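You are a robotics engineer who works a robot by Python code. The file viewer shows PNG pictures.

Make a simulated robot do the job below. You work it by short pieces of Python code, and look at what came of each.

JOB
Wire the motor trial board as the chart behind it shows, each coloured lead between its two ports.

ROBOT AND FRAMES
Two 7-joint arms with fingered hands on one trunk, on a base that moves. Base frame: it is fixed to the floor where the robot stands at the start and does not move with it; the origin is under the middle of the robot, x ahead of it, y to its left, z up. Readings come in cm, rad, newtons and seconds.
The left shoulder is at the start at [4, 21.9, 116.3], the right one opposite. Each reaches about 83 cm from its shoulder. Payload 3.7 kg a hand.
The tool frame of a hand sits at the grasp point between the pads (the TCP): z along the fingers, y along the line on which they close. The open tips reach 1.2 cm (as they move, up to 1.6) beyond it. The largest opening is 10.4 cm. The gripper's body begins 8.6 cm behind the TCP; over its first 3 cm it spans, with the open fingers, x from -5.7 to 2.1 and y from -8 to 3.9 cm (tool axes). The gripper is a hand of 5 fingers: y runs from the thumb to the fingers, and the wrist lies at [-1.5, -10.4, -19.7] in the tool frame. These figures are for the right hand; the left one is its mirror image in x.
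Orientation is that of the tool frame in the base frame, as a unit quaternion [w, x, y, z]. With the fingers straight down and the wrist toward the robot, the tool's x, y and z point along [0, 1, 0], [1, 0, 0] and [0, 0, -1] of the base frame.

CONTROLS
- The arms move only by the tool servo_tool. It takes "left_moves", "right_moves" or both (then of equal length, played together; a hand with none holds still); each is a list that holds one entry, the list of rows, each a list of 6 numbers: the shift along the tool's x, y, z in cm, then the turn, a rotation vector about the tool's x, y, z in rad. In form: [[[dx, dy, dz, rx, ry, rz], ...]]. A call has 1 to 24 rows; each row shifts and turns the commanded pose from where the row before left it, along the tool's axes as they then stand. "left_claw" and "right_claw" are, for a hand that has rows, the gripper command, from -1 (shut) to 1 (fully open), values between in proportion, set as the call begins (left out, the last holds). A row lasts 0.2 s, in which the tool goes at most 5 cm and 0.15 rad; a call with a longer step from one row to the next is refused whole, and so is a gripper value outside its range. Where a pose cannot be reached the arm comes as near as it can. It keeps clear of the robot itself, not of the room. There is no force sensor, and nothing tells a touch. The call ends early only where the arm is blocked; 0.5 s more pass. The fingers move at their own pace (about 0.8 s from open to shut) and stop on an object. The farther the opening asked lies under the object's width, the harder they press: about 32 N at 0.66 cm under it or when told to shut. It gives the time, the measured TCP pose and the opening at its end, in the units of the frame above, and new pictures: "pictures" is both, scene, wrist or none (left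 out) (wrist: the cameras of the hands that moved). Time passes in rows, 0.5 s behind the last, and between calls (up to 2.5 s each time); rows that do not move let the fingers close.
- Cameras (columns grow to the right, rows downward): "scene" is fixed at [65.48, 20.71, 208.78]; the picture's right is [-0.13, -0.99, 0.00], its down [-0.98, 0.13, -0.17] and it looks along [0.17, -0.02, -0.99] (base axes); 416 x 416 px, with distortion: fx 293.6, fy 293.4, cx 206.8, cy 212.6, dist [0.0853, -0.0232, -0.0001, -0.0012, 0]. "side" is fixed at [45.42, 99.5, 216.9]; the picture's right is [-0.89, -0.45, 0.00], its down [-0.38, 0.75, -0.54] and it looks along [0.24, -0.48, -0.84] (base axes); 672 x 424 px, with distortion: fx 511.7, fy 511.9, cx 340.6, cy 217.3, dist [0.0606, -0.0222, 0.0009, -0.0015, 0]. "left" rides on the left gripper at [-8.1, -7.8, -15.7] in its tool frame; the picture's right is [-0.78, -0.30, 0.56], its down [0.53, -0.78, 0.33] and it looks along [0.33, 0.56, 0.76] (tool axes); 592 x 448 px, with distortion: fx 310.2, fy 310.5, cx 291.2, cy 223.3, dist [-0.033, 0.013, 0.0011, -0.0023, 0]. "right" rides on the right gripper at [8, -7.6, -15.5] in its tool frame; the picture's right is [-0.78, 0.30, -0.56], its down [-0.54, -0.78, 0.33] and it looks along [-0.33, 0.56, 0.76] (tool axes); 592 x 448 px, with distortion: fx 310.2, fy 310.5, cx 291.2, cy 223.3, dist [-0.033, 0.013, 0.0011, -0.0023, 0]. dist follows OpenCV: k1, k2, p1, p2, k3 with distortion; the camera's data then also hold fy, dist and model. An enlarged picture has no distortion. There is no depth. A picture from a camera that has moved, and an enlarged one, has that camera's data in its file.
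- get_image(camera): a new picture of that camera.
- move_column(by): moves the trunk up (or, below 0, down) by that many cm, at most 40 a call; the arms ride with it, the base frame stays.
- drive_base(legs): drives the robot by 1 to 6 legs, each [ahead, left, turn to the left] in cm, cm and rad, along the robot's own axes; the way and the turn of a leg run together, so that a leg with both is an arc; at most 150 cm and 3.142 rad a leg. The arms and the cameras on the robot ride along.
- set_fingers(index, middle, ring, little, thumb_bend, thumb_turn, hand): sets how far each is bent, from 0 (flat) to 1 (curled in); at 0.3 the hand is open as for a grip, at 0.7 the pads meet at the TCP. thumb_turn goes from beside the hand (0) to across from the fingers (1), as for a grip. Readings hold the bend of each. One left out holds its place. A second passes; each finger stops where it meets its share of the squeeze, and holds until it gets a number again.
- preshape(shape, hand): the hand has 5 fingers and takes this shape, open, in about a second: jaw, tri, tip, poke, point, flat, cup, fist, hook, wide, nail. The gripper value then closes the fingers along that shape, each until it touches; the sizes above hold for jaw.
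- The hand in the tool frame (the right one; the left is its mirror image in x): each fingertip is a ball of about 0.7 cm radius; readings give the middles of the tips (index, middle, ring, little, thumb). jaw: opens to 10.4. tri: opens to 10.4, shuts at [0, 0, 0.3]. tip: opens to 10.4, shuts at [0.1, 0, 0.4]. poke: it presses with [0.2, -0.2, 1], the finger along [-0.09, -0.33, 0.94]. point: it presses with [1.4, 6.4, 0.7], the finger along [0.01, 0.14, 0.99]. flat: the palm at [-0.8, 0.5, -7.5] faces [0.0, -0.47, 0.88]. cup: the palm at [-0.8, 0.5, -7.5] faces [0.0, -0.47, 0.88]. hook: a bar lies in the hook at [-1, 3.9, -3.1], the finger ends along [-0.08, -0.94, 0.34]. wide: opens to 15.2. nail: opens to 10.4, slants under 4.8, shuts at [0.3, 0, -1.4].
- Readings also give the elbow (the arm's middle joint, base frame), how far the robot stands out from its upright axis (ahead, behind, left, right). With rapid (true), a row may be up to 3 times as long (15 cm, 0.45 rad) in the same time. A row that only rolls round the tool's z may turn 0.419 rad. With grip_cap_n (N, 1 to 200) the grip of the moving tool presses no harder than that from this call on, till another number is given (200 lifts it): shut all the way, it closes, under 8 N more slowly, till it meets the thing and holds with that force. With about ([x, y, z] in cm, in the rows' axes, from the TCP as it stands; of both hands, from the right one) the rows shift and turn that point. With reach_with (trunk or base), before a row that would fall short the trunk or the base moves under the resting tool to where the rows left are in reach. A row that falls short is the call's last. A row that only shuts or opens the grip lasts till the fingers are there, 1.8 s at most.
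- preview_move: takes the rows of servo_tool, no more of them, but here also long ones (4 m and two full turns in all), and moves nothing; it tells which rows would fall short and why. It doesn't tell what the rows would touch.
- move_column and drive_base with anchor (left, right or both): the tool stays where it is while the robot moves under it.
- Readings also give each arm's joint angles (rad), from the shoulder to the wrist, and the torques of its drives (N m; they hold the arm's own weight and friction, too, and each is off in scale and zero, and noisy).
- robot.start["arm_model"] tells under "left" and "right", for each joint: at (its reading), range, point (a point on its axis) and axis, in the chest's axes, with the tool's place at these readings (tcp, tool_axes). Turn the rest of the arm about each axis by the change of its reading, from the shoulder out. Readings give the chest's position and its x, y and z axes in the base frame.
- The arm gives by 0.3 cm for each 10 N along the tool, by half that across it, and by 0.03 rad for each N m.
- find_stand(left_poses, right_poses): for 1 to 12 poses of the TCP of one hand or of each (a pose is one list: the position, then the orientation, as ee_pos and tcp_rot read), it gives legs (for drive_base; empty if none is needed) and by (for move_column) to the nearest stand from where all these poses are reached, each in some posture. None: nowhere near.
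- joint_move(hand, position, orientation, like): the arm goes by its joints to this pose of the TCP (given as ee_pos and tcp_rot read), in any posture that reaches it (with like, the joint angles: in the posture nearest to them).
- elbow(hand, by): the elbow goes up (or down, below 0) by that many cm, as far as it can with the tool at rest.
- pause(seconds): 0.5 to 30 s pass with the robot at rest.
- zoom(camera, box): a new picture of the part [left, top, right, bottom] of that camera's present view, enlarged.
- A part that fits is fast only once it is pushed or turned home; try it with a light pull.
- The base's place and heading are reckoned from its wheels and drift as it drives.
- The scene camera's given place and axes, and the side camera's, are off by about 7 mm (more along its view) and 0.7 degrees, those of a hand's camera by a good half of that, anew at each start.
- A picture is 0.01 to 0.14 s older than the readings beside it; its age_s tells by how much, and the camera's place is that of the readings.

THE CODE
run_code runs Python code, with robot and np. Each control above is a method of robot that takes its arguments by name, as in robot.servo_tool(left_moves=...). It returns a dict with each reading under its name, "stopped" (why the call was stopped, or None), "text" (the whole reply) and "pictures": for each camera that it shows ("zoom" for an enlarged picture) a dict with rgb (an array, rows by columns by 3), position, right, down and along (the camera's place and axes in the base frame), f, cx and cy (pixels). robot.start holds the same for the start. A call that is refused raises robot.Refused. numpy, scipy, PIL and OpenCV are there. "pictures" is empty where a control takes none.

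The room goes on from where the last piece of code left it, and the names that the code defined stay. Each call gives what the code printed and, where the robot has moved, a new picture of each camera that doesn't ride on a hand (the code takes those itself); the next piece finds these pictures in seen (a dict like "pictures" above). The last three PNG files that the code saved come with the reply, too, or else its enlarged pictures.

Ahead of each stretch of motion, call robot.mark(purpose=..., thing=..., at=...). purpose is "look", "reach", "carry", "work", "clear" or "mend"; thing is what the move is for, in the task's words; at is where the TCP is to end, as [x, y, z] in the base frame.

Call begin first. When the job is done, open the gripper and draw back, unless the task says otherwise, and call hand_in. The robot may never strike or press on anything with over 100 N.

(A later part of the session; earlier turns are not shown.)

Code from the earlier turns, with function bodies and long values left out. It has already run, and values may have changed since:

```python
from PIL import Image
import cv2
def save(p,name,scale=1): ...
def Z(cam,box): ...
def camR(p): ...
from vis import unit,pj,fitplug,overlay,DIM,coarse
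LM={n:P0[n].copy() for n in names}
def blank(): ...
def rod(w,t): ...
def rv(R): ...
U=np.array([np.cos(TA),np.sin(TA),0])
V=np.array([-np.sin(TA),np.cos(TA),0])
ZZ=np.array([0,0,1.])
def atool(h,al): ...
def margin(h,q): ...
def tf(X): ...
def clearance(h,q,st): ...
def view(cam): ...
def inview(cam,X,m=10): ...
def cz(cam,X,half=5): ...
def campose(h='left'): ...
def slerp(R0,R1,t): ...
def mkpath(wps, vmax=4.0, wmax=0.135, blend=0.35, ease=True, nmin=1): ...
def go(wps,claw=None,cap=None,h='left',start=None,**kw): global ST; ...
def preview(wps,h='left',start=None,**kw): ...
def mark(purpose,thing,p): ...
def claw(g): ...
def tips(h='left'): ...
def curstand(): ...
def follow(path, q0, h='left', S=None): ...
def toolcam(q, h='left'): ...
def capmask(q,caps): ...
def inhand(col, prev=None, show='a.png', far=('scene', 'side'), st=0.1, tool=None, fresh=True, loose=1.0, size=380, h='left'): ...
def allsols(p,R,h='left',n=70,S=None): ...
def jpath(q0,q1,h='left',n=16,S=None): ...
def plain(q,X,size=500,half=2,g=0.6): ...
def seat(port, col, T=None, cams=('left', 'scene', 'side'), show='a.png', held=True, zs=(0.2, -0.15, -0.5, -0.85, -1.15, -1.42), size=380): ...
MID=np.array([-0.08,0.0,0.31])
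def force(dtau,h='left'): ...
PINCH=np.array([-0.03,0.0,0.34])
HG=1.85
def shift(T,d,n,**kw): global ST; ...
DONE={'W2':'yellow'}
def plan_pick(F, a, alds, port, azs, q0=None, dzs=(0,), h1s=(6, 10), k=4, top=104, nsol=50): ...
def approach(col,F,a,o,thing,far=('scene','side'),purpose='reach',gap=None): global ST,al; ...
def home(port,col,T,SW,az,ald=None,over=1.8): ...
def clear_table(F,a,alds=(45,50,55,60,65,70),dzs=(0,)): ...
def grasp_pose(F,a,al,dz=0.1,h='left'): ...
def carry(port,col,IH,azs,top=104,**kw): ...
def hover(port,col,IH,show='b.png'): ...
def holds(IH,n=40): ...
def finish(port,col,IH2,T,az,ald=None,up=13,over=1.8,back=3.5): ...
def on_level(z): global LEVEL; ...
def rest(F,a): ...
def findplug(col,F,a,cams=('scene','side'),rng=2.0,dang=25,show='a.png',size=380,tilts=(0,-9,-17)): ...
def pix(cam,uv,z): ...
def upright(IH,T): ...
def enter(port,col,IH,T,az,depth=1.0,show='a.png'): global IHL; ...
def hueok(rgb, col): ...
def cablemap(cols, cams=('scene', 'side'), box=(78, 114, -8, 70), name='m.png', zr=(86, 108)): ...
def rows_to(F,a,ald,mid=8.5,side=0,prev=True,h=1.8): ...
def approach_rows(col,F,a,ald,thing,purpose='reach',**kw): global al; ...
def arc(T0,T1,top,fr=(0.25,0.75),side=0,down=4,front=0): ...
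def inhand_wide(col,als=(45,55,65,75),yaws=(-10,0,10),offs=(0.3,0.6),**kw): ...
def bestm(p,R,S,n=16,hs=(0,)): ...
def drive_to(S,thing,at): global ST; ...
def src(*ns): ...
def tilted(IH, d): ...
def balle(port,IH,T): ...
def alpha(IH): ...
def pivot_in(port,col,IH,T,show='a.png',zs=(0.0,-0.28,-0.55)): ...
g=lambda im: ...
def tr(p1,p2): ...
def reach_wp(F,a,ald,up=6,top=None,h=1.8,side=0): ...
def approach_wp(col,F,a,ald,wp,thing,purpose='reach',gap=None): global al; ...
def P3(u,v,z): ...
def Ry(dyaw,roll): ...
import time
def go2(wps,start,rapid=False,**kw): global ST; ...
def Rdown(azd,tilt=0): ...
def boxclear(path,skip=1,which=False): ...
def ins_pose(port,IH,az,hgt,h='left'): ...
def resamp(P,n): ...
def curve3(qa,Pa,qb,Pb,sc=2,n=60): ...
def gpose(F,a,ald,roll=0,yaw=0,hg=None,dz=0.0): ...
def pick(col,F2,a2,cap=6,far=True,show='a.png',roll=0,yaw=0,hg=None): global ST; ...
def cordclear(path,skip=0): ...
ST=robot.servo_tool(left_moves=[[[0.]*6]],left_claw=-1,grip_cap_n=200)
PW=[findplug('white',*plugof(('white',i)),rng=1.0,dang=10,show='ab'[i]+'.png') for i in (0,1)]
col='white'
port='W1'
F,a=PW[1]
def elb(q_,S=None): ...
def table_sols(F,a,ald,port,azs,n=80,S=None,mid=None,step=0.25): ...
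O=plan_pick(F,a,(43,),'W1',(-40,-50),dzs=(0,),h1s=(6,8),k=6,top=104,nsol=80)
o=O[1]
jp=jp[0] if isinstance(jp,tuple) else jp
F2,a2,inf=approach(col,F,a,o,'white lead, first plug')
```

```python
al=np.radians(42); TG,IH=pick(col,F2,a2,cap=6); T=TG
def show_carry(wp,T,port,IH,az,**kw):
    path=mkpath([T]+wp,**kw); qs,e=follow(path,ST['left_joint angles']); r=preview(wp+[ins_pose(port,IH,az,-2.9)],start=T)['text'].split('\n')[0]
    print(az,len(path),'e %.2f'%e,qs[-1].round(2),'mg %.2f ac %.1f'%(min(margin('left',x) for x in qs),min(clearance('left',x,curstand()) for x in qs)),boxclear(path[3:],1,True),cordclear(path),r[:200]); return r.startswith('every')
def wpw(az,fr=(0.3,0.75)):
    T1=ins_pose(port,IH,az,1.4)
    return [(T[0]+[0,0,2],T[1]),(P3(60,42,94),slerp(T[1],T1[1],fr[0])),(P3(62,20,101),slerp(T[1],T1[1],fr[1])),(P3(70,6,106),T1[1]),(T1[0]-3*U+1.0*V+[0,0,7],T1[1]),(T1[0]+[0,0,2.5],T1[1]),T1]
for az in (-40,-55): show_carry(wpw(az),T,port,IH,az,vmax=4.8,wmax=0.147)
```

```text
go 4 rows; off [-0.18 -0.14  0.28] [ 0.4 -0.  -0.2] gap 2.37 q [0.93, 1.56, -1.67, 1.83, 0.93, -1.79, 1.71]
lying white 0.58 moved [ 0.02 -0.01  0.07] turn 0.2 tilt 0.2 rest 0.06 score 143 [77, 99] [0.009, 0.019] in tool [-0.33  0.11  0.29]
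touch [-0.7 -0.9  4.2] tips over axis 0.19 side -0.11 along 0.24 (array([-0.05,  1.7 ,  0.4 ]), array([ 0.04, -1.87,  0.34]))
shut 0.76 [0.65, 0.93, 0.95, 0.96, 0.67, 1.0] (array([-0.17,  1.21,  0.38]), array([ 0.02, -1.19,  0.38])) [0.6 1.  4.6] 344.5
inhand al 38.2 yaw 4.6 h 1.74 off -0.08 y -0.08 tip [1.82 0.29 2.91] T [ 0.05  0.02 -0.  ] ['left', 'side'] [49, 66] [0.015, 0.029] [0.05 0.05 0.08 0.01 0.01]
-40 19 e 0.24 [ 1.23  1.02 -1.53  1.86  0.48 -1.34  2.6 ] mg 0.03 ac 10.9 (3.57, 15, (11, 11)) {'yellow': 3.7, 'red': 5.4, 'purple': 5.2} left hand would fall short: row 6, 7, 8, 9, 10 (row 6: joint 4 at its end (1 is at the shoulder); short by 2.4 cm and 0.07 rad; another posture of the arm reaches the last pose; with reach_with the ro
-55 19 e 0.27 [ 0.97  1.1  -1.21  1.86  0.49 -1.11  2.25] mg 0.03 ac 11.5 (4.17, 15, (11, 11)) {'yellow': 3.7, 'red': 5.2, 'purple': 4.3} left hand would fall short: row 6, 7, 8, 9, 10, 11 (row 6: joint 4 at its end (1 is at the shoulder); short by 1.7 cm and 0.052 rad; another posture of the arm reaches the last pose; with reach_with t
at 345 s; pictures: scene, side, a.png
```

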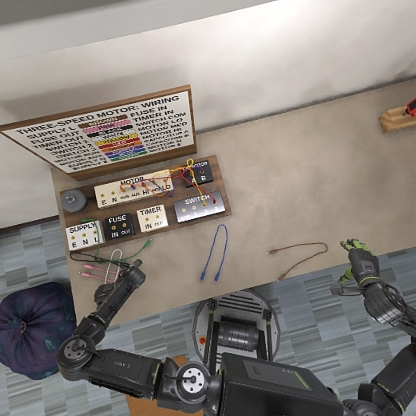

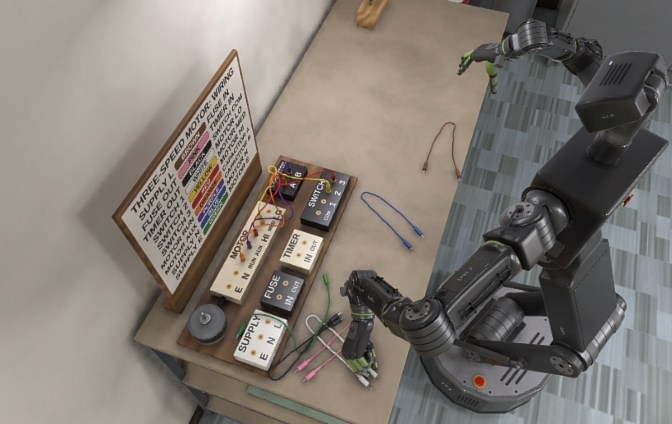

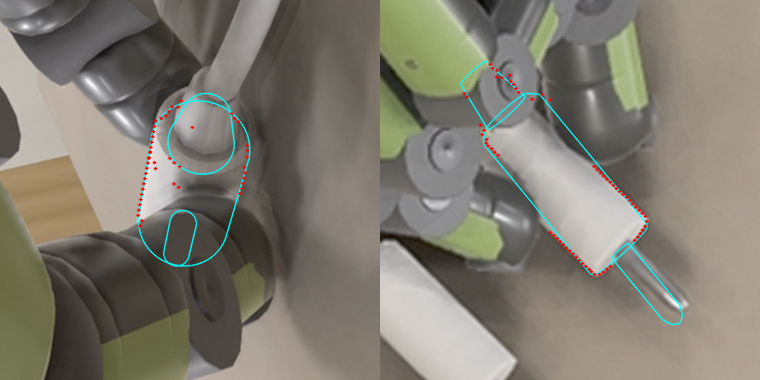

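```python
from scipy.ndimage import map_coordinates,gaussian_filter
from scipy.optimize import minimize
def outline(q,F,a,pin=1.0,zcut=None):
    C=q['position']; d=unit(F-1.4*a-C); n=unit(np.cross(a,d)); m=np.cross(n,a); m=m*np.sign(m@-d); P=[];N=[];Wt=[]
    def line(s0,s1,r0,r1,k,w):
        for t in np.linspace(0,1,k):
            for sg in(1,-1): P.append(F-(s0+t*(s1-s0))*a+sg*(r0+t*(r1-r0))*n); N.append(sg*n); Wt.append(w)
    def circ(s,r,t0,t1,k,w):
        for t in np.radians(np.linspace(t0,t1,k)):
            e=np.cos(t)*m+np.sin(t)*n; tg=np.cross(a,e); P.append(F-s*a+r*e); N.append(unit(np.cross(tg,d))); Wt.append(w)
    line(0.1,2.55,DIM['rb'],DIM['rb'],22,1); line(2.95,3.5,0.365,0.28,5,0.7)
    rear=(a@d)>0; ca=abs(a@d)
    circ(0,DIM['rb'],-75,75,13,1)
    if not rear and ca>0.15: circ(0,DIM['rb'],105,255,13,1)
    if rear:
        circ(2.625,DIM['rb'],-75,75,11,0.5); circ(2.76,0.454,-70,70,9,0.4)
        if ca>0.3: circ(2.625,DIM['rb'],100,135,4,0.7); circ(2.625,DIM['rb'],225,260,4,0.7)
    s0=(DIM['rb']*ca/np.sqrt(1-ca**2)+0.08) if rear else 0.1
    if pin and s0<1.1: line(-s0,-1.2,DIM['rp'],DIM['rp'],7,pin)
    P=np.array(P); Wt=np.array(Wt,float)
    if zcut is not None: Wt[P[:,2]<zcut]=0
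    return P,np.array(N),Wt
def gradims(q,sig):
    L=cv2.cvtColor((np.clip(q['rgb']/255.,0,1)**0.7).astype(np.float32),cv2.COLOR_RGB2Lab); L=cv2.GaussianBlur(L,(0,0),sig)
    return cv2.Sobel(L,cv2.CV_32F,1,0)*sig/8,cv2.Sobel(L,cv2.CV_32F,0,1)*sig/8
def escore(q,G,P,N,Wt,cap=2.5):
    uv=pj(q,P); nn=pj(q,P+0.02*N)-uv; nn/=np.linalg.norm(nn,axis=1,keepdims=True)+1e-9; x=uv[:,0].astype(np.float32)[None]; y=uv[:,1].astype(np.float32)[None]
    gx=cv2.remap(G[0],x,y,cv2.INTER_LINEAR)[0]; gy=cv2.remap(G[1],x,y,cv2.INTER_LINEAR)[0]
    gn=np.linalg.norm(gx*nn[:,:1]+gy*nn[:,1:],axis=1); gt=np.linalg.norm(gx*nn[:,1:]-gy*nn[:,:1],axis=1); v=np.maximum(gn-gt,0)
    return Wt*v/(v+cap)
def edgefit(pics,F,a,sp=0.25,sa=0.12,pin=1.0,prior=None,zcut=None,starts=8,seed=0,sfar=0.06):
    e1=unit(np.cross(a,[0.3,0.5,0.8])); e2=np.cross(a,e1); C0=F-1.6*a; rng_=np.random.default_rng(seed); far=[q.get('far',0) for q in pics]
    def un(x): b=unit(a+x[3]*e1+x[4]*e2); return C0+x[:3]+1.6*b,b
    ppc=[q['f']/((F-q['position'])@camR(q)[:,2]) for q in pics]; GG={s:[gradims(q,max(0.8,s*k)) for q,k in zip(pics,ppc)] for s in(0.09,0.045,0.022)}
    OL=[]
    for q in pics:
        P,N,Wt=outline(q,F,a,pin,zcut)
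        if q.get('ign') is not None:
            uv=np.clip(pj(q,P).round().astype(int),0,np.array(q['ign'].shape[::-1])-1); Wt=Wt*(q['ign'][uv[:,1],uv[:,0]]==0)
        OL.append((P,N,Wt))
    def each(x,s):
        F1,b=un(x); w=np.cross(a,b); R_=rod(unit(w),np.arcsin(min(1,np.linalg.norm(w)))) if np.linalg.norm(w)>1e-9 else np.eye(3)
        return [escore(q,G,(P-F)@R_.T+F1+fr*x[5:8],N@R_.T,Wt).sum() for q,G,(P,N,Wt),fr in zip(pics,GG[s],OL,far)]
    def cost(x,s):
        c=-sum(each(x,s))+0.5*((x[:3]/sp)**2).sum()+0.5*((x[3:5]/sa)**2).sum()+0.5*((x[5:8]/sfar)**2).sum()
        return c+(0.5*(np.array(prior(*un(x)))**2).sum() if prior else 0)
    sc=np.r_[[0.1]*3,[0.06]*2,[0.05]*3]; res=[]
    for k in range(starts):
        x=np.zeros(8) if k==0 else np.r_[rng_.normal(0,0.6*sp,3),rng_.normal(0,0.7*sa,2),0,0,0]
        for s in(0.09,0.045): x=minimize(lambda y:cost(y*sc,s),x/sc,method='L-BFGS-B',options=dict(eps=0.03,maxiter=25)).x*sc
        res.append((cost(x,0.045),x))
    res.sort(key=lambda r:r[0]); x=minimize(lambda y:cost(y*sc,0.022),res[0][1]/sc,method='L-BFGS-B',options=dict(eps=0.02,maxiter=30)).x*sc
    F1,b=un(x); return F1,b,dict(T=x[5:8],sc=np.round(each(x,0.022),1),alt=[round(float(r[0]),1) for r in res[:4]])
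def handpics(X,cams=('left','scene','side'),half=4,fresh=False):
    if fresh: view('left')
    pics=[]; p,R=campose(); ti,th=tips()
    for c in cams:
        if not inview(c,X): continue
        q=dict(cz(c,X,half)); q['far']=int(c!='left'); q.pop('E',None)
        if c=='left': q['ign']=capmask(toolcam(q),[(th,th+[-0.1,-1.3,-2.4],0.8)])
        pics.append(q)
    return pics
def inhand2(col,prev,tool=None,show='b.png',cams=('left','scene','side'),fresh=False,sp=0.25,sa=0.14,starts=8):
    if fresh: view('left')
    Tc=campose(); Tt=tool or Tc; F0,a0=Tc[0]+Tc[1]@prev[0],Tc[1]@prev[1]; pics=handpics(F0-1.4*a0,cams); ti,th=tips(); mid=(ti+th)/2; yy=unit(ti-th)
    for q in pics:
        if q['far']: q['position']=q['position']+(Tc[0]-Tt[0])
    def pr(F,a):
        Ft,at_=Tc[1].T@(F-Tc[0]),Tc[1].T@a; g_=Ft+((mid-Ft)@at_)*at_-mid; return [g_@yy/0.08,max(0,np.linalg.norm(g_)-0.45)/0.08]
    F1,a1,inf=edgefit(pics,F0,a0,sp=sp,sa=sa,prior=pr,starts=starts,sfar=0.06 if tool else 0.15); Ft,at_=Tc[1].T@(F1-Tc[0]),Tc[1].T@a1; nn=unit([-at_[2],0,at_[0]])
    print('inhand2 al %.1f yaw %.1f h %.2f off %.2f y %.2f'%(np.degrees(np.arctan2(at_[0],at_[2])),np.degrees(np.arcsin(at_[1])),(Ft-mid)@at_,(mid-Ft)@nn,(Ft+((mid-Ft)@at_)*at_-mid)[1]),'tip',(Ft+1.42*at_).round(2),inf['T'].round(2),inf['sc'],inf['alt'])
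    for q in pics: q['E']=None
    inf['im']=np.hstack([ovl(q,F1+inf['T']*q['far'],a1) for q in pics])
    if show: Image.fromarray(inf['im']).save(show)
    return Ft,at_,inf
def ovl(q,F,a,size=400,half=3.0,g=0.7):
    X=F-1.2*a; im=plain(q,X,size=size,half=half,g=g).copy(); ppc=q['f']/((X-q['position'])@camR(q)[:,2]); c=pj(q,X)[0]; s=size/(2*half*ppc); P,N,Wt=outline(q,F,a)
    for uv in (pj(q,np.vstack([P,F+1.42*a]))-c)*s+size/2: cv2.circle(im,(int(round(uv[0]*4)),int(round(uv[1]*4))),5,(255,0,0),-1,cv2.LINE_AA,2)
    return im
t=time.time(); IHn=inhand2(col,IH,show='a.png',cams=('left','side')); print(time.time()-t)
def wpw(az,fr=(0.1,0.35,0.8)):
    T1=ins_pose(port,IH,az,1.4)
    return [(T[0]+[0,0,2],T[1]),(P3(61,42,94),slerp(T[1],T1[1],fr[0])),(P3(63,20,100),slerp(T[1],T1[1],fr[1])),(P3(72,5,105),slerp(T[1],T1[1],fr[2])),(T1[0]-3*U+1.0*V+[0,0,7],T1[1]),(T1[0]+[0,0,2.5],T1[1]),T1]
for az in (-40,-55):
    for fr in ((0.1,0.35,0.8),(0.2,0.5,0.9)): show_carry(wpw(az,fr),T,port,IH,az,vmax=4.8,wmax=0.147)
```

```text
inhand2 al 42.2 yaw -2.1 h 1.78 off -0.13 y 0.10 tip [ 1.98 -0.    2.84] [ 0.04  0.08 -0.02] [27.2 38.3] [-68.5, -68.0, -62.0, -61.1]
3.866215705871582
-40 20 e 0.08 [-1.12  2.35  0.58  1.85  0.77 -0.99  2.97] mg 0.03 ac 12.1 (3.57, 16, (11, 11)) {'yellow': 3.7, 'red': 5.4, 'purple': 5.2} left hand would fall short: row 23, 24 (row 23: joint 1, 7 at its end (1 is at the shoulder); short by 3.7 cm and 0.0 rad; another posture of the arm reaches the last pose; with reach_with the robot l
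-40 19 e 0.02 [ 1.32  1.02 -1.64  1.86  0.5  -1.32  2.65] mg 0.03 ac 12.2 (3.57, 15, (11, 11)) {'yellow': 3.7, 'red': 5.4, 'purple': 5.2} left hand would fall short: row 13, 14, 22, 23 (row 13: joint 1, 7 at its end (1 is at the shoulder); short by 2.0 cm and 0.07 rad; another posture of the arm reaches the last pose; with reach_with th
-55 20 e 0.00 [-1.12  2.27  0.51  1.86  0.51 -0.79  2.95] mg 0.03 ac 12.1 (4.17, 16, (11, 11)) {'yellow': 3.7, 'red': 5.2, 'purple': 4.3} left hand would fall short: row 23, 24 (row 23: joint 1, 7 at its end (1 is at the shoulder); short by 0.4 cm and 0.0 rad; another posture of the arm reaches the last pose; with reach_with the robot l
-55 19 e 0.02 [ 1.47  1.11 -1.84  1.86  0.53 -0.99  2.49] mg 0.03 ac 12.2 (4.17, 15, (11, 11)) {'yellow': 3.7, 'red': 5.2, 'purple': 4.3} every row is in reach
at 345 s; pictures: scene, side, a.png
```

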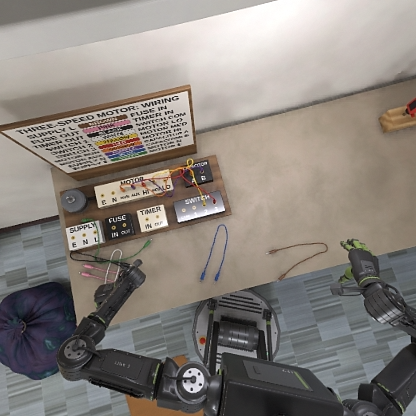

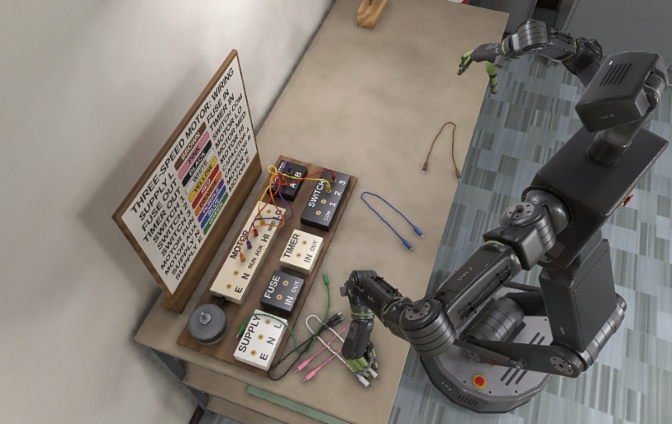

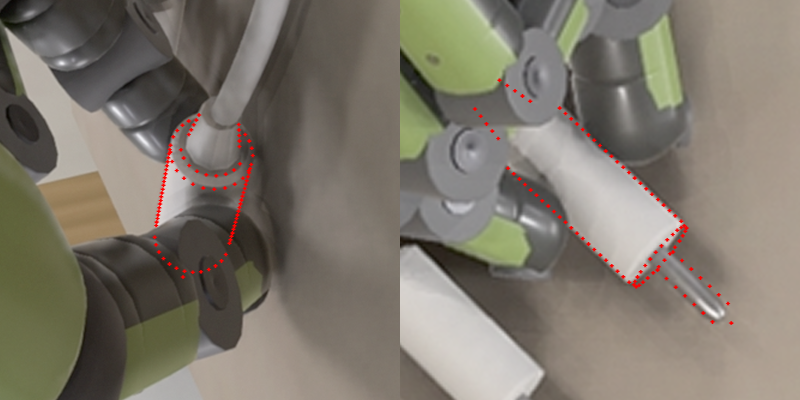

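```python
inhand1,seat1=inhand,seat
EDGE={'white','black'}
def seat2(port,col,T=None,cams=('left','scene','side'),show='a.png',held=True,zs=(-0.7,-1.42),size=380):
    X=LM[port]; Tc=campose(); pics=handpics(X+[0,0,1.8],cams); best=None
    for q in pics:
        if not q['far'] and T is not None:
            Rr=T[1]@Tc[1].T; q['position']=T[0]+Rr@(q['position']-Tc[0])
            for k in('right','down','along'): q[k]=Rr@q[k]
        if not held: q['ign']=None
    def pr(F,a): c=F+a*((X[2]-0.3-F[2])/a[2]); return np.r_[(c-X)[:2]/0.04,a[:2]/0.06]
    for z in zs:
        F1,a1,inf=edgefit(pics,X+[0,0,z+1.42],-ZZ,sp=0.3,sa=0.08,prior=pr,zcut=X[2]+0.05,starts=3,sfar=0.04)
        if best is None or inf['sc'].sum()>best[2]['sc'].sum(): best=(F1,a1,inf)
    F1,a1,inf=best; c=F1+a1*((X[2]-0.3-F1[2])/a1[2])-X; inf['n']=[int(3*x) for x in inf['sc']] if inf['sc'].sum()>25 else []
    print('seat2',port,col,'gap %.2f at u %.2f v %.2f lean u %.1f v %.1f'%(F1[2]-X[2],c@U,c@V,np.degrees(a1@U),np.degrees(a1@V)),inf['sc'],inf['T'].round(2))
    inf['im']=np.hstack([ovl(q,F1+inf['T']*q['far'],a1,size=380) for q in pics])
    if show: Image.fromarray(inf['im']).save(show)
    return F1,a1,inf
def seat(port,col,T=None,**kw): return (seat2 if col in EDGE else seat1)(port,col,T,**kw)
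def inhand(col,prev=None,show='a.png',fresh=True,tool=None,loose=1.0,**kw):
    if col not in EDGE: return inhand1(col,prev=prev,show=show,fresh=fresh,tool=tool,loose=loose,**kw)
    I=inhand2(col,prev,tool=tool,show=show,fresh=fresh,sp=0.12 if loose<2 else 0.25,sa=0.06 if loose<2 else 0.15,starts=4 if loose<2 else 10); I[2]['n']=[int(3*x) for x in I[2]['sc']]; return I
for k in ('W2','MR'): seat2(k,DONE[k],cams=('scene','side'),held=False,show='ab'[k=='MR']+'.png')
IH=IHn
for az in (-50,-60,-70):
    for fr in ((0.25,0.5,0.9),(0.3,0.6,0.95)): show_carry(wpw(az,fr),T,port,IH,az,vmax=4.8,wmax=0.147)
```

```text
seat2 W2 yellow gap 0.05 at u -0.00 v 0.01 lean u -1.6 v 0.3 [59.1 56.9] [ 0.    0.   -0.01]
seat2 MR orange gap 0.15 at u -0.00 v 0.00 lean u -0.4 v 0.3 [46.2 48.1] [-0.01  0.01 -0.02]
-50 19 e 0.06 [ 1.33  1.08 -1.74  1.92  0.29 -1.17  2.65] mg 0.03 ac 10.7 (3.93, 15, (11, 11)) {'yellow': 3.7, 'red': 5.5, 'purple': 5.1} left hand would fall short: row 8, 9 (row 8: joint 4, 6 at its end (1 is at the shoulder); short by 3.8 cm and 0.07 rad; another posture of the arm reaches the last pose; with reach_with the robot loo
-50 19 e 0.15 [ 1.26  1.09 -1.66  1.92  0.28 -1.18  2.61] mg 0.03 ac 10.2 (3.93, 15, (11, 11)) {'yellow': 3.7, 'red': 5.5, 'purple': 5.1} left hand would fall short: row 7, 8, 9, 10, 11 (row 7: joint 4 at its end (1 is at the shoulder); short by 4.0 cm and 0.087 rad; another posture of the arm reaches the last pose; with reach_with the 
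-60 20 e 0.08 [ 1.29  1.16 -1.7   1.9   0.28 -0.94  2.5 ] mg 0.03 ac 11.2 (4.28, 16, (2, 0)) {'yellow': 3.7, 'red': 5.2, 'purple': 4.7} left hand would fall short: row 7, 8, 9 (row 7: joint 4, 6 at its end (1 is at the shoulder); short by 1.0 cm and 0.017 rad; another posture of the arm reaches the last pose; with reach_with the robot
-60 20 e 0.17 [ 1.03  1.16 -1.38  1.9   0.29 -0.97  2.38] mg 0.03 ac 11.4 (4.28, 16, (2, 0)) {'yellow': 3.7, 'red': 5.2, 'purple': 4.7} left hand would fall short: row 7, 8, 9, 10, 11 (row 7: joint 4 at its end (1 is at the shoulder); short by 4.0 cm and 0.087 rad; another posture of the arm reaches the last pose; with reach_with the 
-70 20 e 0.09 [ 1.12  1.22 -1.48  1.85  0.36 -0.73  2.25] mg 0.03 ac 12.3 (4.28, 16, (2, 0)) {'yellow': 3.8, 'red': 4.8, 'purple': 4.1} left hand would fall short: row 7, 8, 9, 11 (row 7: joint 4 at its end (1 is at the shoulder); short by 1.6 cm and 0.035 rad; another posture of the arm reaches the last pose; with reach_with the robo
-70 20 e 0.18 [ 0.7   1.16 -0.96  1.85  0.41 -0.79  2.01] mg 0.03 ac 12.2 (4.28, 16, (2, 0)) {'yellow': 3.8, 'red': 4.8, 'purple': 4.1} left hand would fall short: row 7, 8, 9, 10, 11 (row 7: joint 4 at its end (1 is at the shoulder); short by 3.7 cm and 0.087 rad; another posture of the arm reaches the last pose; with reach_with the
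at 345 s; pictures: scene, side, a.png, b.png
```

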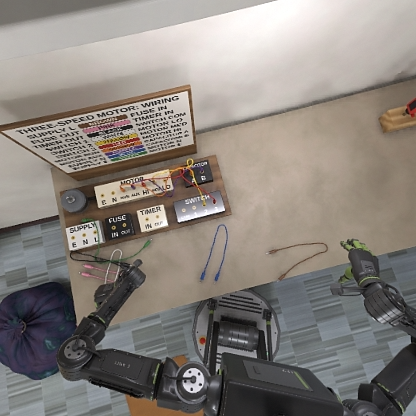

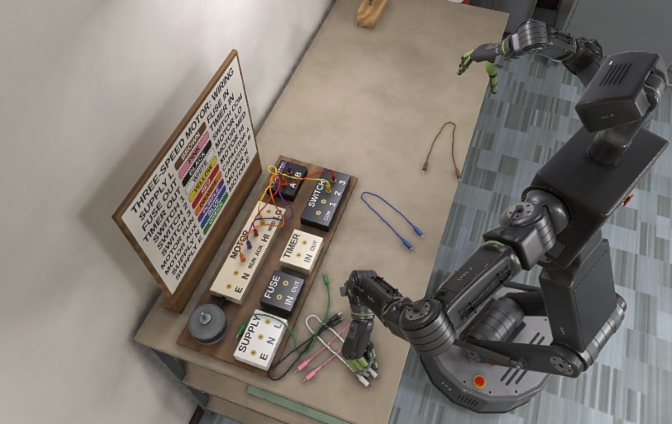

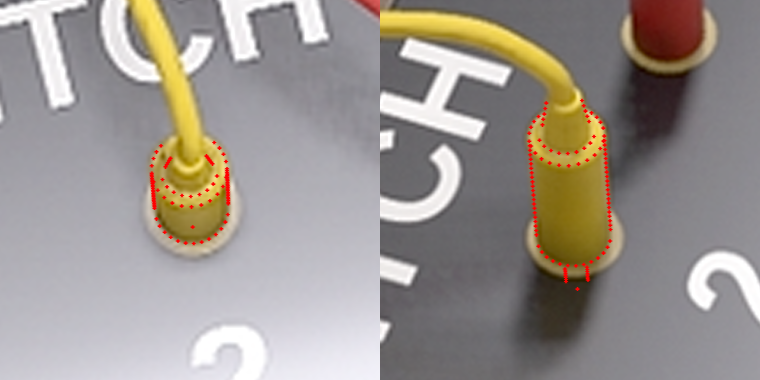

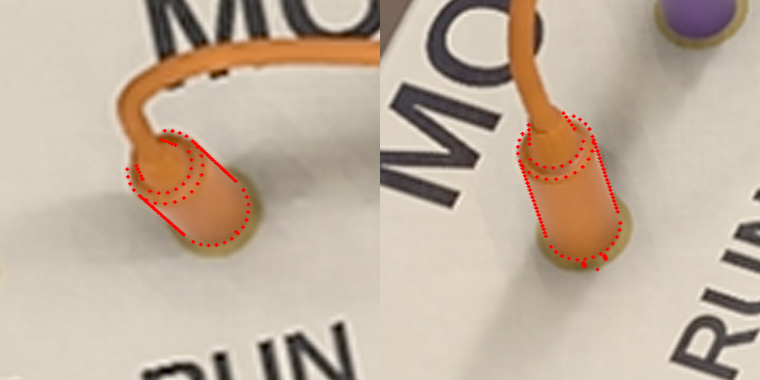

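```python
seat2_=seat2
def seat2(*a_,**k):
    F1,a1,inf=seat2_(*a_,**k); return F1-[0,0,0.12],a1,inf
az=-55; T1=ins_pose(port,IH,az,1.4); fr=(0.2,0.5,0.9)
wp=[(T[0]+[0,0,2],T[1]),(P3(62,42,94),slerp(T[1],T1[1],fr[0])),(P3(65,20,100),slerp(T[1],T1[1],fr[1])),(P3(73,4,105),slerp(T[1],T1[1],fr[2])),(T1[0]-3*U+1.0*V+[0,0,7],T1[1]),(T1[0]+[0,0,2.5],T1[1]),T1]
assert show_carry(wp,T,port,IH,az,vmax=4.2,wmax=0.147)
mark('carry','white lead, first plug to SWITCH 1',T1[0]); go2(wp,T,vmax=4.2,wmax=0.147)
T,IH2=hover(port,col,IH)
save(Z('scene',[55,150,255,330]),'c.png',2.0)
```

```text
-55 21 e 0.01 [ 1.35  1.12 -1.77  1.91  0.28 -1.05  2.6 ] mg 0.03 ac 11.9 (4.15, 17, (11, 11)) {'yellow': 3.7, 'red': 5.4, 'purple': 4.9} every row is in reach
go2 21 rows; off [0.48 0.35 0.13] gap 0.0 clock 350.2 q [ 1.42  1.13 -1.85  1.91  0.29 -1.03  2.63] (array([-0.22,  0.39,  0.4 ]), array([-0.05, -0.63,  0.32]))
inhand2 al 40.2 yaw 3.8 h 1.72 off -0.00 y -0.11 tip [ 1.89 -0.02  2.76] [-0.1   0.04 -0.  ] [12.9 19.6  1.8] [-31.5, -31.0, -28.6, -28.2]
aim W1 tip-port u 0.42 v 0.05 z 1.58  lean u 6.1 v 1.4
at 350 s; pictures: scene, side, b.png, c.png
```

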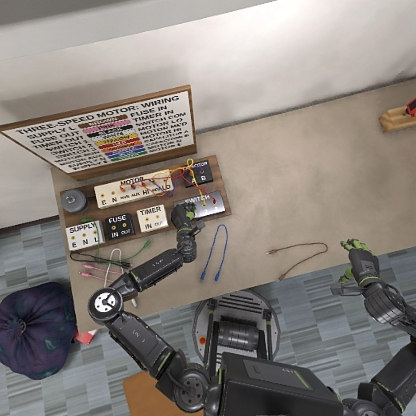

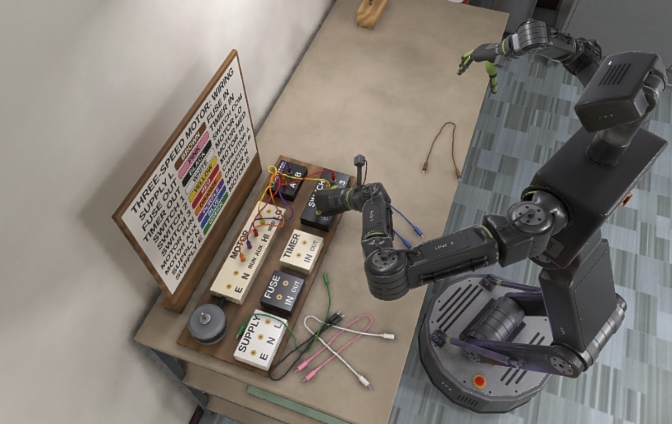

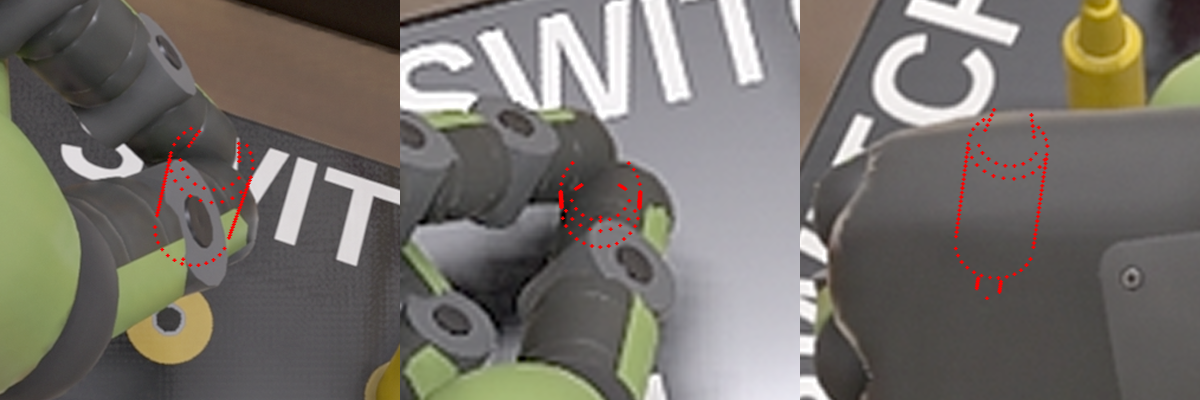

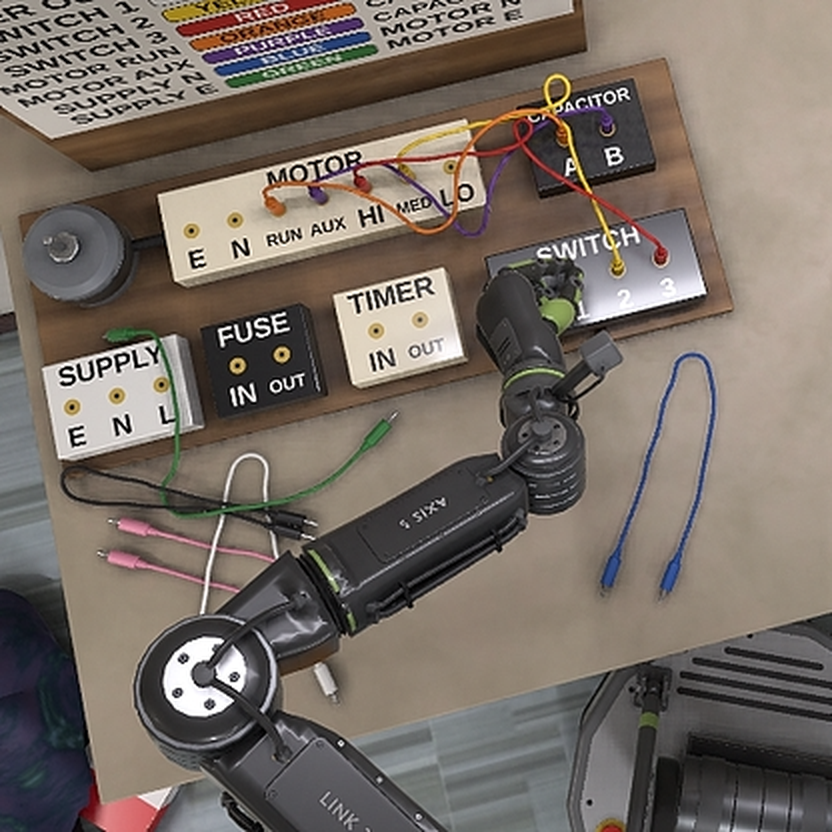

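```python
F,a=PW[0]; T=campose(); pg,Rg=grasp_pose(F,a,np.radians(50),dz=0)
wp=[(T[0]+[0,0,5]-2*U,T[1]),(P3(76,30,104),slerp(T[1],Rg,0.45)),(pg+[0,0,9],Rg)]
path=mkpath([T]+wp); qs,e=follow(path,ST['left_joint angles']); r=preview(wp+[(pg,Rg)],start=T)['text'].split('\n')[0]; print(len(path),e,qs[-1].round(2),boxclear(path[1:],1,True),r); assert r.startswith('every')
mark('mend','white lead, first plug',pg); go(wp,start=T,claw=claw(4),cap=7)
ST=robot.preshape(shape='nail',hand='left'); print(ST['left_fingertips'],ST['left_finger_gap'])
T=campose(); go([(T[0]-[0,0,3],T[1])],start=T,claw=claw(2.2),cap=7); print(ST['left_fingertips'],ST['left_finger_gap'],ST['left_bend'])
view('left'); T=campose(); ti,th=tips(); Cc=T[0]+T[1]@((ti+th)/2)
Image.fromarray(np.hstack([plain(cz(c,Cc,5),Cc,size=560,half=5,g=0.55) for c in('left','scene','side')])).save('a.png')
```

```text
16 2.1953641905662146e-09 [ 1.18  1.82 -1.62  1.94  0.91 -1.84  1.51] (8.57, 0, (11, 11)) every row is in reach
go 16 rows; off [-0.16  0.27  0.16] [0.  0.  0.1] gap 4.2 q [1.56, 1.84, -1.92, 1.95, 0.82, -1.92, 1.44]
[[-0.01, 5.8, 0.17], [0.89, -0.31, -4.7], [2.49, -0.68, -5.59], [3.58, -0.81, -6.25], [-0.05, -5.85, 0.18]] 9.08
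go 1 rows; off [-0.01  0.03  0.31] [-0. -0.  0.] gap 5.59 q [1.52, 1.8, -1.99, 1.91, 0.83, -1.85, 1.52]
[[-0.13, 2.95, -1.22], [0.89, -0.31, -4.7], [2.49, -0.68, -5.59], [3.58, -0.81, -6.25], [0.04, -3.8, -0.37]] 5.59 [0.61, 0.93, 0.95, 0.96, 0.38, 1.0]
at 357 s; pictures: scene, side, a.png
```

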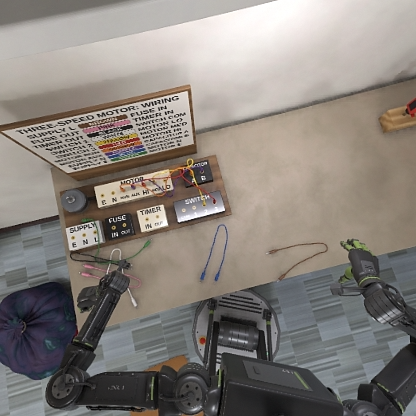

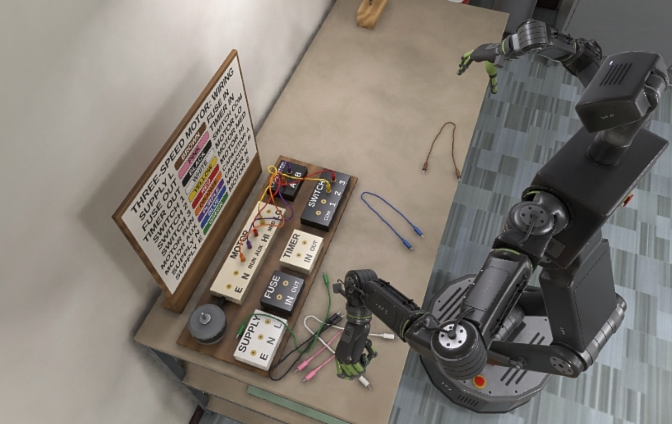

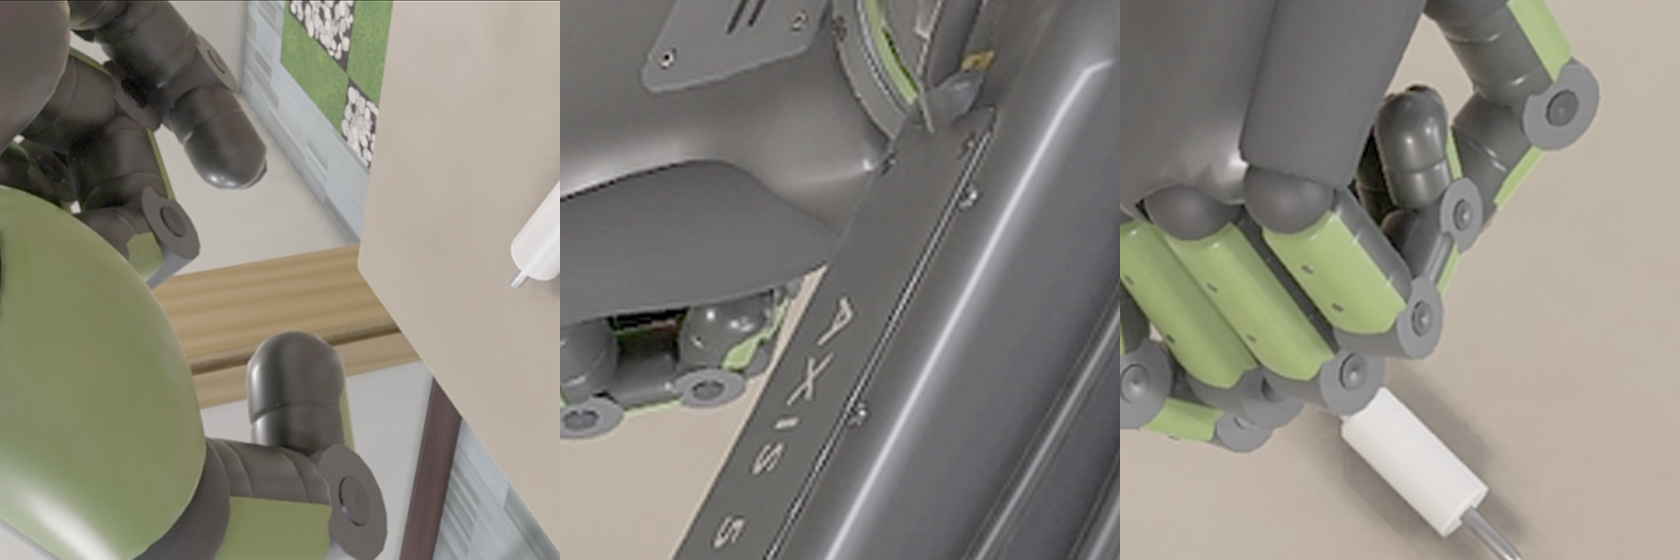

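```python
ST=robot.pause(seconds=0.5); print(ST['left_fingertips'],ST['left_finger_gap'],ST['left_bend'])
view('left'); T=campose(); ti,th=tips(); Cc=T[0]+T[1]@((ti+th)/2)
ims=[plain(cz('left',Cc,3),Cc,size=800,half=3,g=0.5),plain(cz('side',Cc,5),Cc,size=800,half=5,g=0.5)]
Image.fromarray(np.hstack(ims)).save('a.png')
```

```text
[[-0.31, 1.57, -1.41], [0.84, -0.32, -4.88], [2.48, -0.68, -5.79], [3.58, -0.74, -6.34], [-0.22, -1.94, -1.61]] 2.25 [0.73, 0.94, 0.96, 0.97, 0.5, 1.0]
at 358 s; pictures: scene, side, a.png
```

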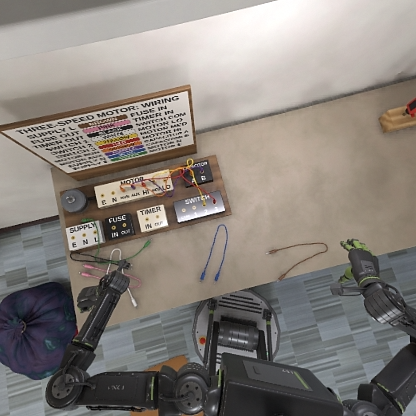

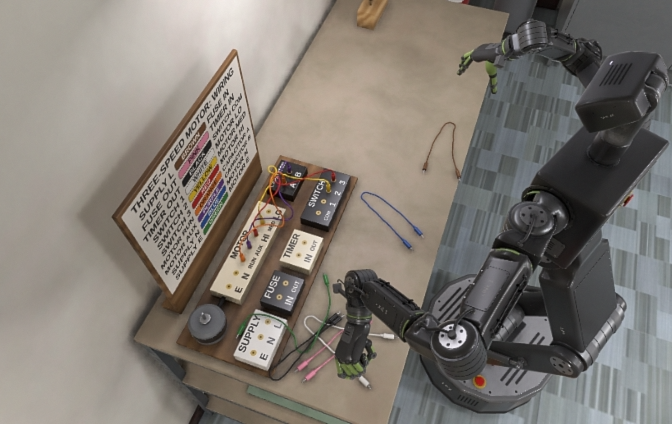

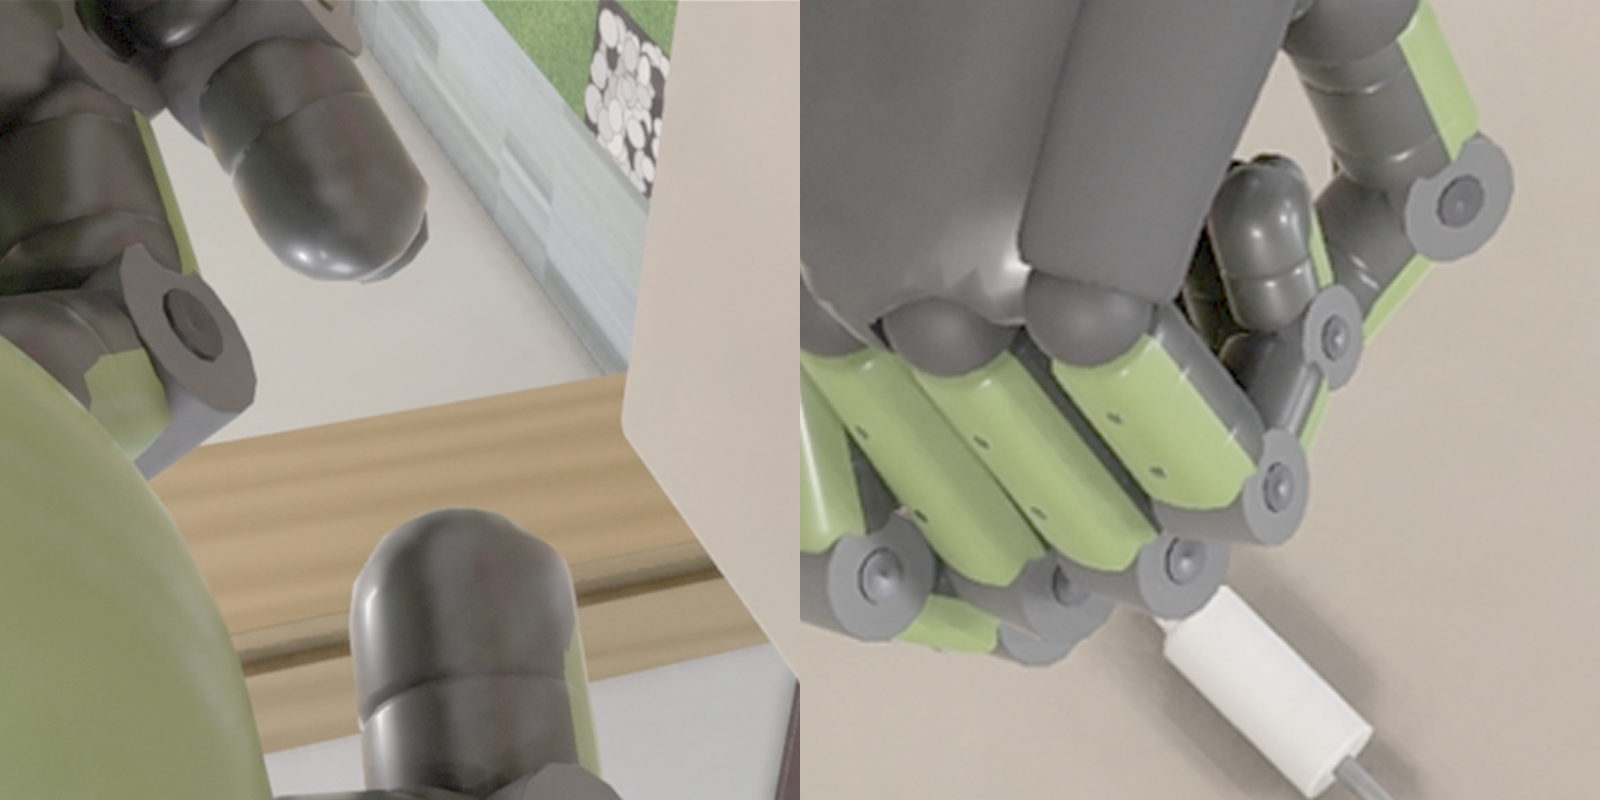

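```python
TIPSET=dict(PINCH=PINCH.copy(),MID=MID.copy()); PINCH=np.array([-0.27,-0.17,-1.5]); MID=PINCH.copy(); TD=np.array([0,-2.3,-0.4])
def handpics(X,cams=('left','scene','side'),half=4,fresh=False):
    if fresh: view('left')
    pics=[]; p,R=campose(); ti,th=tips()
    for c in cams:
        if not inview(c,X): continue
        q=dict(cz(c,X,half)); q['far']=int(c!='left'); q.pop('E',None)
        if c=='left': q['ign']=capmask(toolcam(q),[(th,th+TD,0.8)])
        pics.append(q)
    return pics
def lying2(F,a,cams=('left','scene','side'),show='a.png',sp=0.25,sa=0.08):
    view('left'); pics=handpics(F-1.4*a,cams); F1,a1,inf=edgefit(pics,F,a,sp=sp,sa=sa,prior=lambda F,b:[rest(F,b)/0.15],starts=6,sfar=0.12); p,R=campose()
    print('lying2 moved',(F1-1.4*a1-F+1.4*a).round(2),'turn %.1f tilt %.1f rest %.2f'%(np.degrees(np.cross(a,a1)[2]),np.degrees(a1[2]),rest(F1,a1)),inf['sc'],inf['T'].round(2)); inf['score']=3*inf['sc'].sum()
    inf['im']=np.hstack([ovl(q,F1+inf['T']*q['far'],a1) for q in pics])
    if show: Image.fromarray(inf['im']).save(show)
    return F1,a1,inf
al=np.radians(46); pg,Rg=grasp_pose(F,a,al,dz=0); mark('mend','white lead, first plug',pg)
go([(pg+[0,0,1.8],Rg)],start=campose(),vmax=2.5); F2,a2,inf=lying2(F,a,cams=('left','side'))
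pg,Rg=grasp_pose(F2,a2,al,dz=0.0); tq=np.array(ST['left_joint torques']); go([(pg+[0,0,0.9],Rg),(pg,Rg)],start=campose(),vmax=0.7,blend=0.2)
print(force(np.array(ST['left_joint torques'])-tq),tips()); F3,a3,inf=lying2(F2,a2,cams=('left','side'),sp=0.15,sa=0.04,show='b.png'); T=campose(); ti,th=tips()
for t_ in (ti,th): e=T[0]+T[1]@t_-(F3-HG*a3); print('tip over axis %.2f side %.2f along %.2f'%(e[2],e@T[1][:,1],e@a3))
```

```text
go 4 rows; off [-0.14  0.01  0.06] [ 0.2 -0.1  0.2] gap 2.19 q [1.42, 1.68, -2.13, 1.8, 0.87, -1.7, 1.64]
lying2 moved [-0.03  0.08  0.06] turn -0.3 tilt -0.2 rest 0.05 [49.1 33.9] [-0.02  0.02  0.  ]
go 4 rows; off [0.08 0.24 0.3 ] [-0.1 -0.1 -0. ] gap 2.25 q [1.39, 1.64, -2.15, 1.75, 0.88, -1.65, 1.66]
[-0.5 -1.4 10.6] (array([-0.22,  1.87, -1.37]), array([-0.27, -1.93, -1.52]))
lying2 moved [ 0.02  0.02 -0.08] turn -0.2 tilt -0.6 rest -0.04 [32.4 29.4] [-0.03 -0.02 -0.01]
tip over axis 0.16 side 2.15 along 0.06
tip over axis 0.24 side -1.65 along -0.10
at 361 s; pictures: scene, side, a.png, b.png
```

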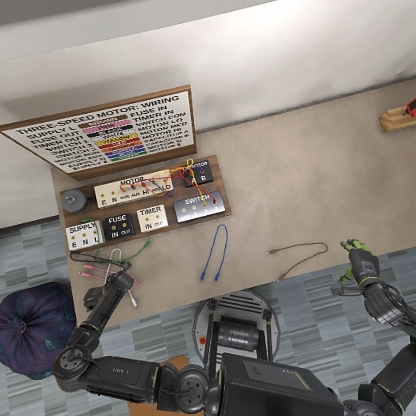

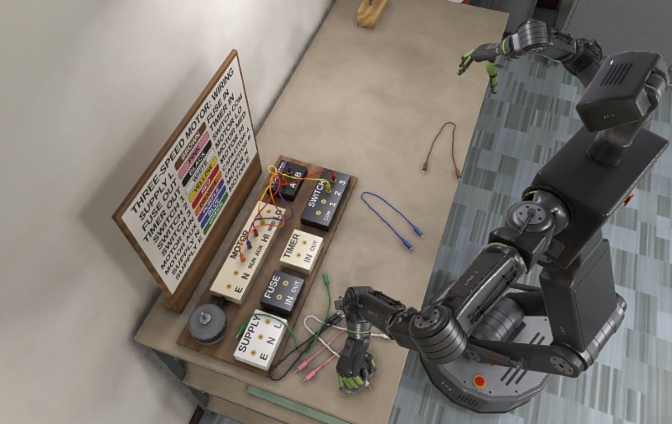

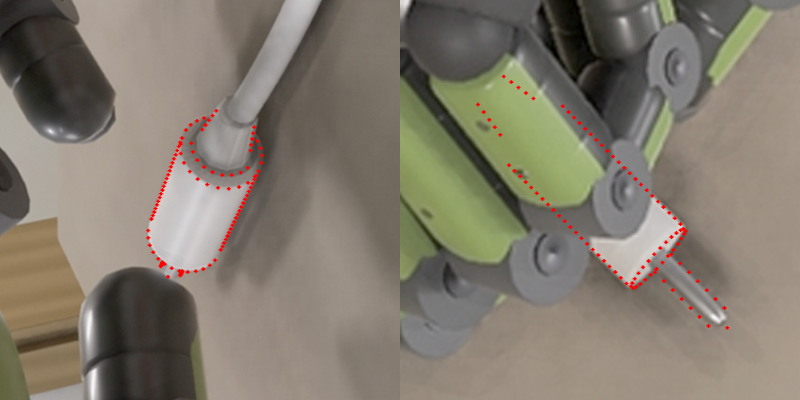

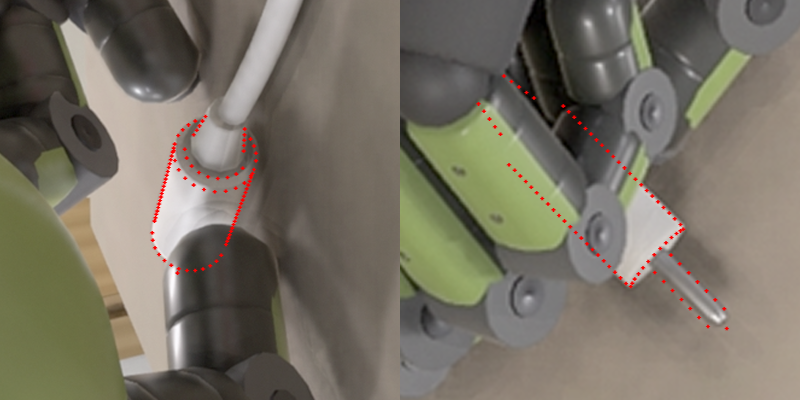

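```python
shift(T,0.17*ZZ-0.15*T[1][:,1],1,left_claw=-1,grip_cap_n=7); print(tips(),ST['left_finger_gap'],force(np.array(ST['left_joint torques'])-tq),ST['clock'])
if tips()[0][1]-tips()[1][1]>2.5: ST=robot.pause(seconds=0.5); print(tips(),ST['left_finger_gap'])
IH=inhand2(col,(T[1].T@(F3-T[0]),T[1].T@a3),fresh=True,cams=('left','side'),show='a.png'); T=campose()
mark('carry','white lead, first plug to SWITCH 1',LM[port]+[0,0,4]); go([(T[0]+[0,0,2.4],T[1])],start=T,vmax=0.8,ease=False); print(tips(),ST['left_finger_gap'],ST['clock'])
IH=inhand2(col,IH,fresh=True,cams=('left','side'),show='b.png')
```

```text
(array([-0.26,  1.15, -1.33]), array([-0.29, -1.35, -1.52])) 1.24 [ 0.7 -1.   5.7] 361.5
inhand2 al 46.8 yaw -4.0 h 1.93 off -0.15 y 0.03 tip [ 2.06 -0.3   0.98] [0.   0.02 0.  ] [23.2 28.9] [-57.9, -57.9, -55.6, -55.6]
go 4 rows; off [-0.09 -0.07  0.27] [-0.   0.1 -0.1] gap 0.8 q [1.41, 1.7, -2.08, 1.82, 0.86, -1.72, 1.6]
(array([-0.24,  1.03, -1.38]), array([-0.21, -1.33, -1.61])) 0.8 362.8
inhand2 al 44.4 yaw 1.1 h 1.84 off -0.28 y 0.04 tip [ 1.85 -0.05  1.03] [-0.01 -0.03 -0.03] [26.9 30.3] [-63.0, -62.7, -62.7, -62.6]
at 363 s; pictures: scene, side, a.png, b.png
```

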